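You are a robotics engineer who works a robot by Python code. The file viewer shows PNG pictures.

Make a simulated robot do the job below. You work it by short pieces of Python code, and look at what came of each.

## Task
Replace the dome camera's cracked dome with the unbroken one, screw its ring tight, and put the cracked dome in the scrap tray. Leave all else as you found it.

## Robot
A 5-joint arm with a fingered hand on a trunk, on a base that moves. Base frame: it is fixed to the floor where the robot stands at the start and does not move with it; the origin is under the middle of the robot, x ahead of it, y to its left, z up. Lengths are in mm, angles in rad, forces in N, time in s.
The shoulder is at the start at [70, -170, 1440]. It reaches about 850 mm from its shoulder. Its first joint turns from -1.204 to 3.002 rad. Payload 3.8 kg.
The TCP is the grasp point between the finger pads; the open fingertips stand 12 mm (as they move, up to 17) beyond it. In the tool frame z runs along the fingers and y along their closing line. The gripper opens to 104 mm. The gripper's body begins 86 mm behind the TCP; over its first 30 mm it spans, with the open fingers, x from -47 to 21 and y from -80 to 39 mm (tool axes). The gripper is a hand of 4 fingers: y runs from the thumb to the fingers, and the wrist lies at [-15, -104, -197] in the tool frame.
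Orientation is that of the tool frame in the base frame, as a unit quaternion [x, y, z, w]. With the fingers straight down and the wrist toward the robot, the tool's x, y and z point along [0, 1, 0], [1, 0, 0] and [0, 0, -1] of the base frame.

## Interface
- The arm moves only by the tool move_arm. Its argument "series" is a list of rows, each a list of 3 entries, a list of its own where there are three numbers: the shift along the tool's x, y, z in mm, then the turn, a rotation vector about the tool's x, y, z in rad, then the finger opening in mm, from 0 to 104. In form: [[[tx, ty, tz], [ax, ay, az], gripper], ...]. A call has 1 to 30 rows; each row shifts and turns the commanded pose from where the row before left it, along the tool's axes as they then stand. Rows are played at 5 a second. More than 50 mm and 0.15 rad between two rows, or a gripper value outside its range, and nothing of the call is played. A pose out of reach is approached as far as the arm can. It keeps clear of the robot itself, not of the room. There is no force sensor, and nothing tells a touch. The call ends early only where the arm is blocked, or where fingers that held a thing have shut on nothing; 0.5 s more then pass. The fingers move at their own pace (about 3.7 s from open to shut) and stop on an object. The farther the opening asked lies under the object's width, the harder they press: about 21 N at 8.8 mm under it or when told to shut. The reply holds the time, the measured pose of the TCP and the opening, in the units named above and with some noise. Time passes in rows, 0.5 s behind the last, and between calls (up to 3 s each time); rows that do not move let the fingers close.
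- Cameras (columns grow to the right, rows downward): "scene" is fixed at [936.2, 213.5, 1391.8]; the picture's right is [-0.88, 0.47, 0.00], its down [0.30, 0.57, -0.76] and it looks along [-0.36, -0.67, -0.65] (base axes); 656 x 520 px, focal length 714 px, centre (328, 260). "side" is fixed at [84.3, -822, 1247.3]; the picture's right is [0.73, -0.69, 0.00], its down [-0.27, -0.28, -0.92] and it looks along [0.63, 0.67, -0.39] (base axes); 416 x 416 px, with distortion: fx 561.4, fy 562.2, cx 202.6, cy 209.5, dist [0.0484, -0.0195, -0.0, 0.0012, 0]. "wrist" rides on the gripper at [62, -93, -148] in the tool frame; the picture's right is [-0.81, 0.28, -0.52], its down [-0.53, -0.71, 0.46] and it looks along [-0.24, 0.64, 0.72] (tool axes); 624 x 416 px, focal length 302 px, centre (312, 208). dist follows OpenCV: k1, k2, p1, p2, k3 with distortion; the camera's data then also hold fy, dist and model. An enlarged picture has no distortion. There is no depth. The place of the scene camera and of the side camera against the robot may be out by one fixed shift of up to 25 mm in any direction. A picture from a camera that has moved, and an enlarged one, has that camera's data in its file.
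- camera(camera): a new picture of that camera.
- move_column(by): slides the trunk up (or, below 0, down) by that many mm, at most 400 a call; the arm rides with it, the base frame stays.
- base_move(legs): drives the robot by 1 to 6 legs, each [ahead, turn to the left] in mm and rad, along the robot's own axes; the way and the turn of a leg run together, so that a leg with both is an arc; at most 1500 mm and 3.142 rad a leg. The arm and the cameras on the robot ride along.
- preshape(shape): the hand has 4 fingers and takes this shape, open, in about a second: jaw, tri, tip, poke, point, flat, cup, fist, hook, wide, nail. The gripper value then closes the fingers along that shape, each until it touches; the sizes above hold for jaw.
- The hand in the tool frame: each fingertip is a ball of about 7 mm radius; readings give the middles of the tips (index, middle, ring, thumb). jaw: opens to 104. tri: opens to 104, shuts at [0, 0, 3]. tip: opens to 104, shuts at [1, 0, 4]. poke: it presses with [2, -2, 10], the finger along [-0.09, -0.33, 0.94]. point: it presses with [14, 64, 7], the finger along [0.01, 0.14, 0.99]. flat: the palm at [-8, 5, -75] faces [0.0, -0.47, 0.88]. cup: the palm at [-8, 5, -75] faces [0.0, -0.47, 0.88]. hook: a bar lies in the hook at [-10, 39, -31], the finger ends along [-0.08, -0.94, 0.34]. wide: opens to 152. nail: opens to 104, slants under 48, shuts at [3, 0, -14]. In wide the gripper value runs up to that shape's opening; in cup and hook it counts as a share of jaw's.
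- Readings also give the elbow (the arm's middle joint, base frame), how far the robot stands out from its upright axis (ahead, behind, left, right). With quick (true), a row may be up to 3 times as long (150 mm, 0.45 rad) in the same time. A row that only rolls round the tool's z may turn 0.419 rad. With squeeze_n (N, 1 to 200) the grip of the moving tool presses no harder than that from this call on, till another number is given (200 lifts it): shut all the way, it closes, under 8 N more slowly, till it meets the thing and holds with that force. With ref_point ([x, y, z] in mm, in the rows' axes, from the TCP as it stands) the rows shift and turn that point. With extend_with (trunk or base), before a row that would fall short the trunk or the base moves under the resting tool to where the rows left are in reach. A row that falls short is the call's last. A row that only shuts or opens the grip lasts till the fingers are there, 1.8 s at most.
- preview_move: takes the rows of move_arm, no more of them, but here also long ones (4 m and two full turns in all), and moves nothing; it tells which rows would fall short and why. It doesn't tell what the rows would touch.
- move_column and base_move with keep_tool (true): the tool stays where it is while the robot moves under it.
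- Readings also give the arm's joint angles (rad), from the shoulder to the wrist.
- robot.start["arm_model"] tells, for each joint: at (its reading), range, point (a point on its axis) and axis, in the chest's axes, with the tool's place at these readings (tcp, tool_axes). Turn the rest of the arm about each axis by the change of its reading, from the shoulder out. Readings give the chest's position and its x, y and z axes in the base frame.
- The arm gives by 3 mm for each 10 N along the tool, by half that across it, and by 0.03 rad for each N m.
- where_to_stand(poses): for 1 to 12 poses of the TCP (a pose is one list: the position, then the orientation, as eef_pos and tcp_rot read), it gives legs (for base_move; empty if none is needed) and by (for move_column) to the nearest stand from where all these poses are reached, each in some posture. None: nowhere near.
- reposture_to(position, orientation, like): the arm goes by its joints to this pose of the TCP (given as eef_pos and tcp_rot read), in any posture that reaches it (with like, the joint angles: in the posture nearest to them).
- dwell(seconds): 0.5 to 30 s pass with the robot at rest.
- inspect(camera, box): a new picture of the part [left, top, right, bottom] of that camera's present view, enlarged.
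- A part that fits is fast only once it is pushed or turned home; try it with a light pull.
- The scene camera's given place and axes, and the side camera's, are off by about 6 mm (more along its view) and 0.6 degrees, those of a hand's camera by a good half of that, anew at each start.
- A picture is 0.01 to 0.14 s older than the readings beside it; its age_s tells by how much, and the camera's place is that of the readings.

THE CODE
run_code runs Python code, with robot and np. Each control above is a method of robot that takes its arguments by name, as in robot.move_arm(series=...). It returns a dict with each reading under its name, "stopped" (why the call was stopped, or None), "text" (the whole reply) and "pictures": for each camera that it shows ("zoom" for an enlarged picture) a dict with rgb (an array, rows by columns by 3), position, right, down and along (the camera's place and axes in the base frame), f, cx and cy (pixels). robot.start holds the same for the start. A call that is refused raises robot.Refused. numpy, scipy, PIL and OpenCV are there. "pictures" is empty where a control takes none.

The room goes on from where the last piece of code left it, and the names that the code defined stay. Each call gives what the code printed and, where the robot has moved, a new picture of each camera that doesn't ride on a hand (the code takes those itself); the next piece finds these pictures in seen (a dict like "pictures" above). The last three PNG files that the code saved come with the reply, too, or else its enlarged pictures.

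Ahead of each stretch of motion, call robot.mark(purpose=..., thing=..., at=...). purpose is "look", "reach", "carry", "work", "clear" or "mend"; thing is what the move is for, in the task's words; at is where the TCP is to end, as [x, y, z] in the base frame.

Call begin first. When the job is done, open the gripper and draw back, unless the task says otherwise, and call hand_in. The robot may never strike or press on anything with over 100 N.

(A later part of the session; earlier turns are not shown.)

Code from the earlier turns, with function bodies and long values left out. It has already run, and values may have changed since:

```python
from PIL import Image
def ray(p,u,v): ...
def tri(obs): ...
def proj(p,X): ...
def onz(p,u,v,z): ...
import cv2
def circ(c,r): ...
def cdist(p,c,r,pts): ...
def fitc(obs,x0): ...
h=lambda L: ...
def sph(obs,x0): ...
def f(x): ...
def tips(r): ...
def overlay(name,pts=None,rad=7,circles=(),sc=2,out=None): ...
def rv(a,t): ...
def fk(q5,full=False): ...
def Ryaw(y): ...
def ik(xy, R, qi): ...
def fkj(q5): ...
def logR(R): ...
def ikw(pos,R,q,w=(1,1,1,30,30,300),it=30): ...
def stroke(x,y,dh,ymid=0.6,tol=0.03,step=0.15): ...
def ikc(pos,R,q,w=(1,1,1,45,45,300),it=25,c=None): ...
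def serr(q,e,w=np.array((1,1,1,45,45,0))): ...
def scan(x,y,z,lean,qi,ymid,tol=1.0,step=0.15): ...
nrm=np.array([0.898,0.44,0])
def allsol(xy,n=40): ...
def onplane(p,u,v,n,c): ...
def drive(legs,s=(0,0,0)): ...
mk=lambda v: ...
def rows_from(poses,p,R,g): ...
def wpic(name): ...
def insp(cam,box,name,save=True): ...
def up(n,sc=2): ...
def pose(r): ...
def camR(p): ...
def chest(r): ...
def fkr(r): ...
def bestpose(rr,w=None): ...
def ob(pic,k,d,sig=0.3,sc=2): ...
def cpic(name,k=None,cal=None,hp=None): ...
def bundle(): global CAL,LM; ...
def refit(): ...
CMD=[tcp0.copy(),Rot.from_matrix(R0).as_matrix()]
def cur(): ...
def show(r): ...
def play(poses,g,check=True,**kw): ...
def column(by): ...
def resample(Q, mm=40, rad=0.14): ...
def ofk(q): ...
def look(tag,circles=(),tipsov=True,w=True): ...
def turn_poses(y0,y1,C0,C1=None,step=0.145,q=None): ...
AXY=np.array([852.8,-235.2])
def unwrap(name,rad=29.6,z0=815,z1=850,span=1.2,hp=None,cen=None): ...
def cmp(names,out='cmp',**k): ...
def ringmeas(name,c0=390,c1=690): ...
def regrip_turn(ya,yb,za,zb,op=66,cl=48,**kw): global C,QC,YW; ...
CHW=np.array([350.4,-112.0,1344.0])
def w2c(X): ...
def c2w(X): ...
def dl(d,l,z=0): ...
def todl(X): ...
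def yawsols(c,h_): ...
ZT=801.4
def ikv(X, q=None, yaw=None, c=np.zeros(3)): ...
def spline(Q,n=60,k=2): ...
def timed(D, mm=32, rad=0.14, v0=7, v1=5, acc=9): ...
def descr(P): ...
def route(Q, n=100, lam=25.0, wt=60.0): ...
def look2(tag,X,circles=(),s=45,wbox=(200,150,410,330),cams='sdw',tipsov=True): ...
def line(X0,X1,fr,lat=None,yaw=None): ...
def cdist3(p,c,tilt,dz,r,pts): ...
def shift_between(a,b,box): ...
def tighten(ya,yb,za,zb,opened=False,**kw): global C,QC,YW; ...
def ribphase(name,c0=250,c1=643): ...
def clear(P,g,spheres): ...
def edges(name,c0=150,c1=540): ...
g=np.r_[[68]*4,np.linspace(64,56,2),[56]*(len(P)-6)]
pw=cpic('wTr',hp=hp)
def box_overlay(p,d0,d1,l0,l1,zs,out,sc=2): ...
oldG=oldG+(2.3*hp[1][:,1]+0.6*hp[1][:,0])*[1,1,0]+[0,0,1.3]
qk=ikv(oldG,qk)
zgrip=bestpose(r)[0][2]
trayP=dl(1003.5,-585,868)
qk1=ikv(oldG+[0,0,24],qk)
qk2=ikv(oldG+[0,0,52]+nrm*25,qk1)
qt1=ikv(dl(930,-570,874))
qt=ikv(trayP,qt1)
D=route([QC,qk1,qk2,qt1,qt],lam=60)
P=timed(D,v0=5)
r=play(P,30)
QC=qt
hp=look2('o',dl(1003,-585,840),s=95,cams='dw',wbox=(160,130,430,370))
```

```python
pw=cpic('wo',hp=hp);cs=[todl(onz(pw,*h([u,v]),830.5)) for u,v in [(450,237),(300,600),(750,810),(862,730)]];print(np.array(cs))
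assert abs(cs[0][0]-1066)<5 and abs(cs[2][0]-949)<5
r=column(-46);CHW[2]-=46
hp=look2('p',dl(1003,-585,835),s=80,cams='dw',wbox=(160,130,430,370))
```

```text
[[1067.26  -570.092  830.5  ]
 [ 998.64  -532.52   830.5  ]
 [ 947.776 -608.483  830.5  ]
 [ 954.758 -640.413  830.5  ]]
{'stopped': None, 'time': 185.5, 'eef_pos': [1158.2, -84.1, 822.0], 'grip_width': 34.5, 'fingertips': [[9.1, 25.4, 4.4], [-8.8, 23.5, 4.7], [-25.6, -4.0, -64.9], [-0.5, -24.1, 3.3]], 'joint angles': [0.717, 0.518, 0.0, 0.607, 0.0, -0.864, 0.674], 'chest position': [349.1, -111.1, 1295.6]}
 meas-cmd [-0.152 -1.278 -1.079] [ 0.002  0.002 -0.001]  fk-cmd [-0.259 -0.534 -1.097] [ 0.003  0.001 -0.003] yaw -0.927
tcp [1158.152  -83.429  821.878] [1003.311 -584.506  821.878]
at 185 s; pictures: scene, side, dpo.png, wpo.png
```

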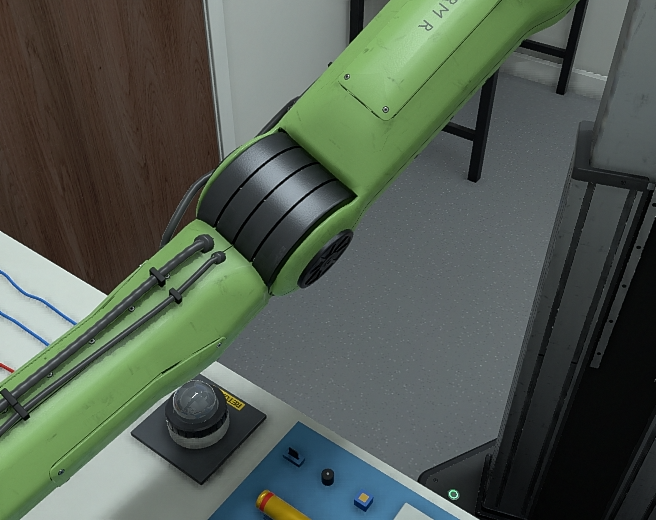

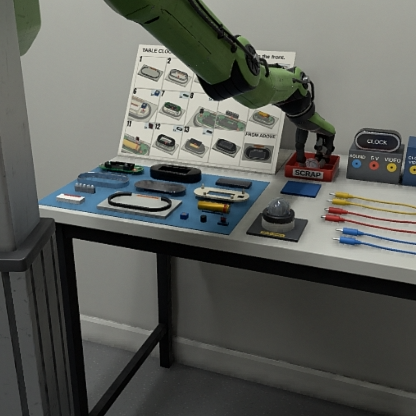

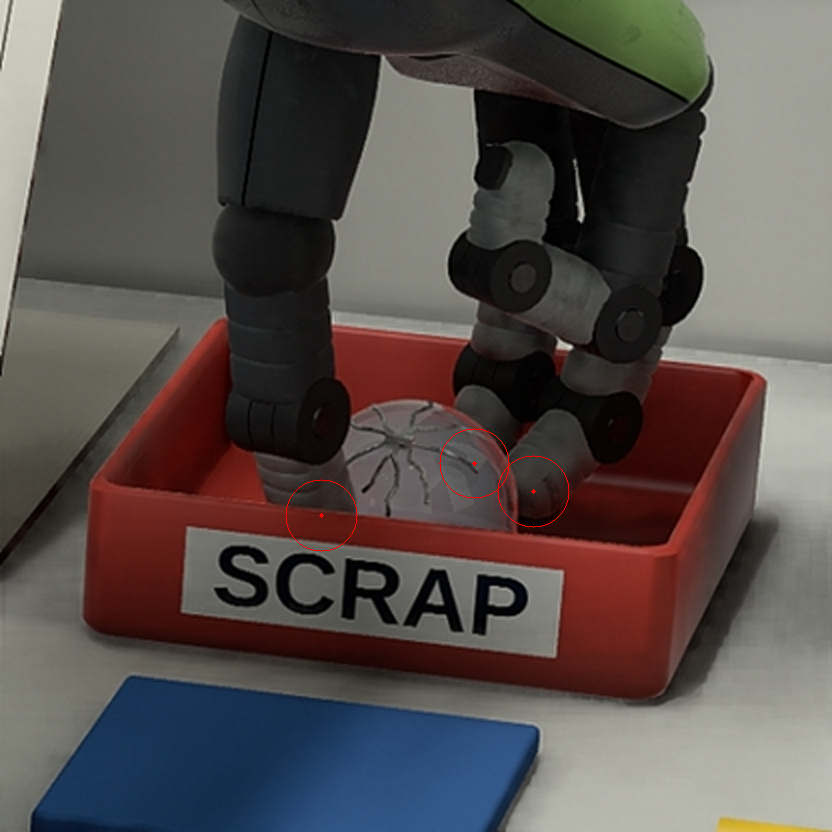

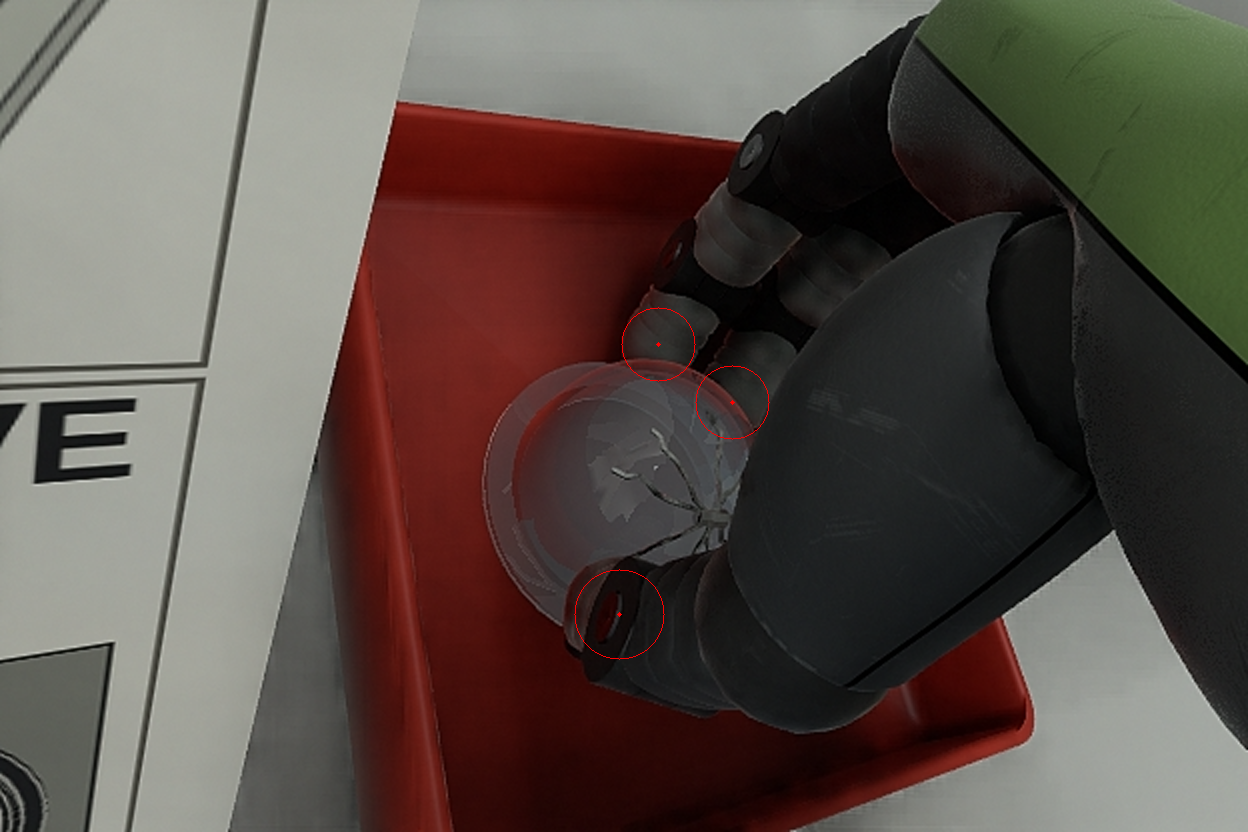

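```python
X0=c2w(CMD[0]);endP=dl(890,-595,955)
qa1=ikv(X0+[0,0,28],QC);qa2=ikv(X0+[0,0,62],qa1);qe=ikv(endP,qa2);print(qe)
D=route([QC,qa1,qa2,qe],lam=60);P=timed(D,v1=8);descr(P)
g=np.r_[[47]*3,np.linspace(58,104,len(P)-3)]
cl=clear(P,g,[(np.r_[X0[:2],816.5],20.6),(np.r_[AXY,841.4],20.6)]);print(np.array(cl));assert min(cl)>2.5
assert max(np.arccos(min(1,-R[2,2])) for p,R in P)<0.1
robot.mark(purpose='clear',thing="the cracked dome",at=[float(v) for v in endP])
r=play([tuple(CMD)]+P,np.r_[47,g]);QC=qe
insp('side',[240,135,360,255],'dEnd',0);up('dEnd');insp('scene',[143,362,253,449],'sEnd',0);up('sEnd');print(edges('sEnd'),edges('sA'),ribphase('sEnd',150,520))
wpic('wEnd');
```

```text
[ 0.419  0.679  1.537 -1.835  1.267]
[1003.6 -585.   832. ] yaw -0.94 tilt 0.002
[1003.7 -585.   849.4] yaw -0.97 tilt 0.003
[1001.  -585.3  873.5] yaw -1.01 tilt 0.005
[ 980.6 -587.4  893.5] yaw -1.11 tilt 0.024
[ 958.7 -589.5  910. ] yaw -1.21 tilt 0.031
[ 939.2 -591.1  923.4] yaw -1.3 tilt 0.029
[ 922.4 -592.5  934.5] yaw -1.37 tilt 0.023
[ 908.6 -593.6  943.4] yaw -1.43 tilt 0.015
[ 897.9 -594.4  950.1] yaw -1.48 tilt 0.007
[ 890. -595.  955.] yaw -1.51 tilt 0.0
[  5.2  14.8  32.4  47.6  65.7  84.9 103.  119.  132.1 142.1]
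{'stopped': None, 'time': 189.0, 'eef_pos': [1060.5, -144.3, 952.0], 'grip_width': 102.1, 'fingertips': [[9.0, 57.9, 3.3], [-7.6, 59.6, 3.5], [-25.1, -7.6, -55.6], [-0.5, -58.5, 0.9]], 'joint angles': [0.408, 0.681, 0.0, 1.539, 0.0, -1.824, 1.269], 'chest position': [349.1, -111.4, 1295.6]}
 meas-cmd [-1.023 -1.897 -4.102] [-0.005 -0.002  0.005]  fk-cmd [-1.226 -1.113 -3.068] [-0.005 -0.     0.005] yaw -1.509
["joints allow a turn about the tool's z of: [0.0, 0.0]"]
[833.99  824.085 822.538] [834.046 824.133 822.537] (824.08, 10.25)
at 189 s; pictures: scene, side, dEndx.png, sEndx.png, wEnd.png
```

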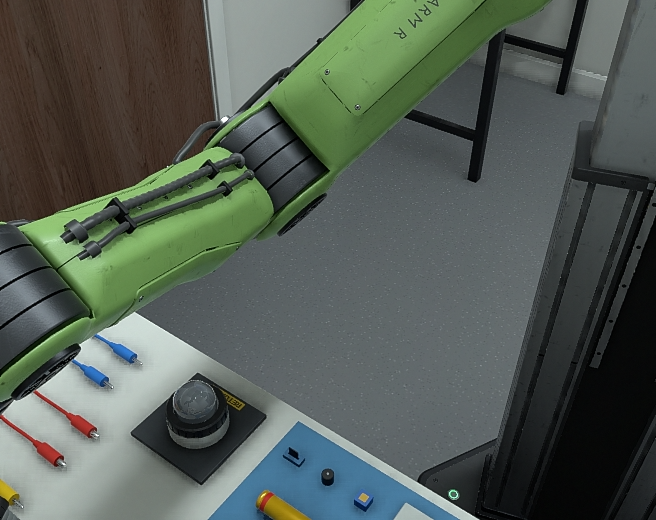

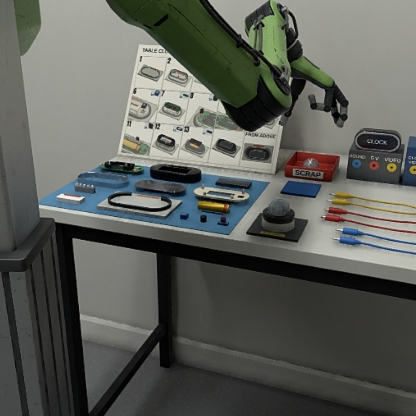

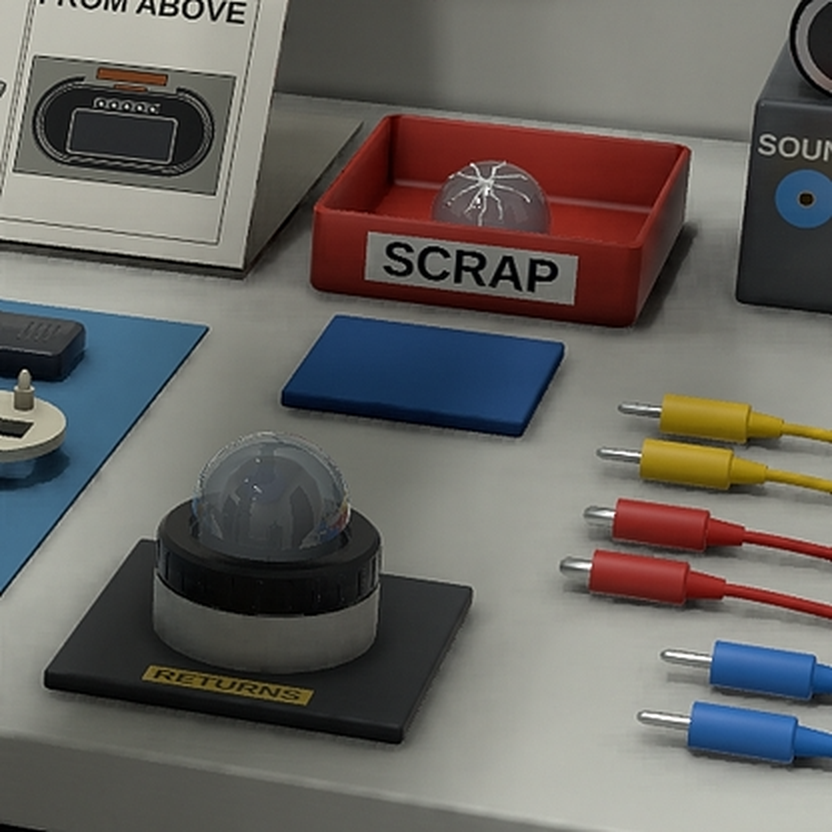

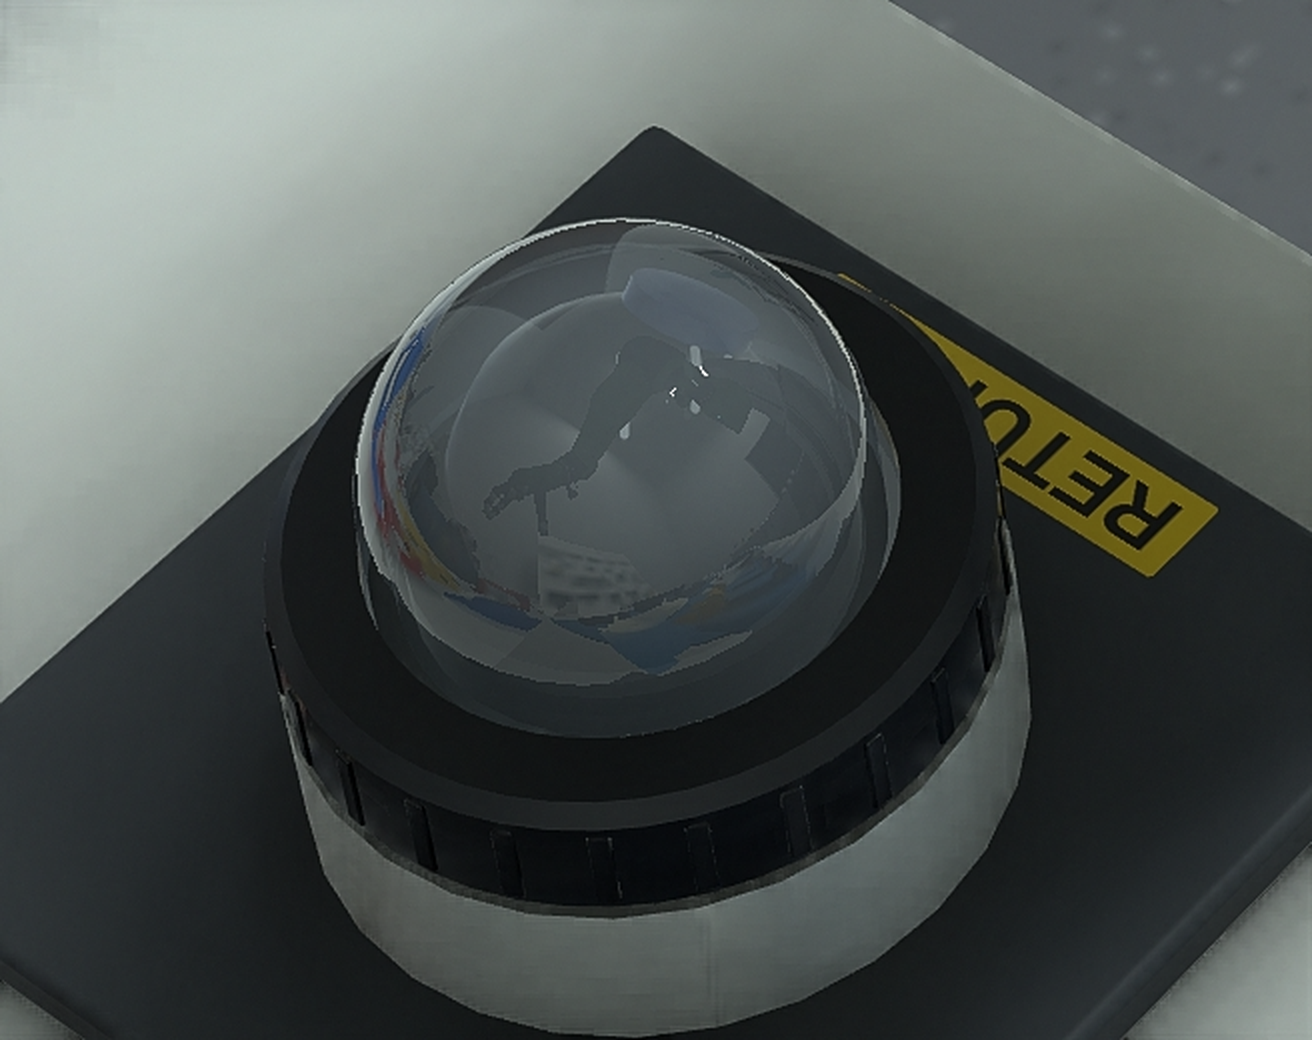

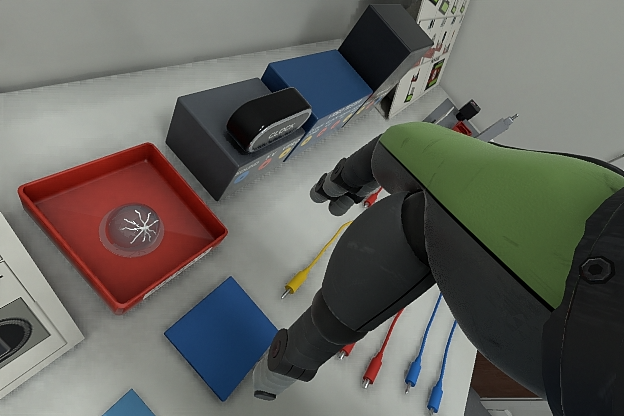

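Request:
hand_in()

```text
Handed in.
```

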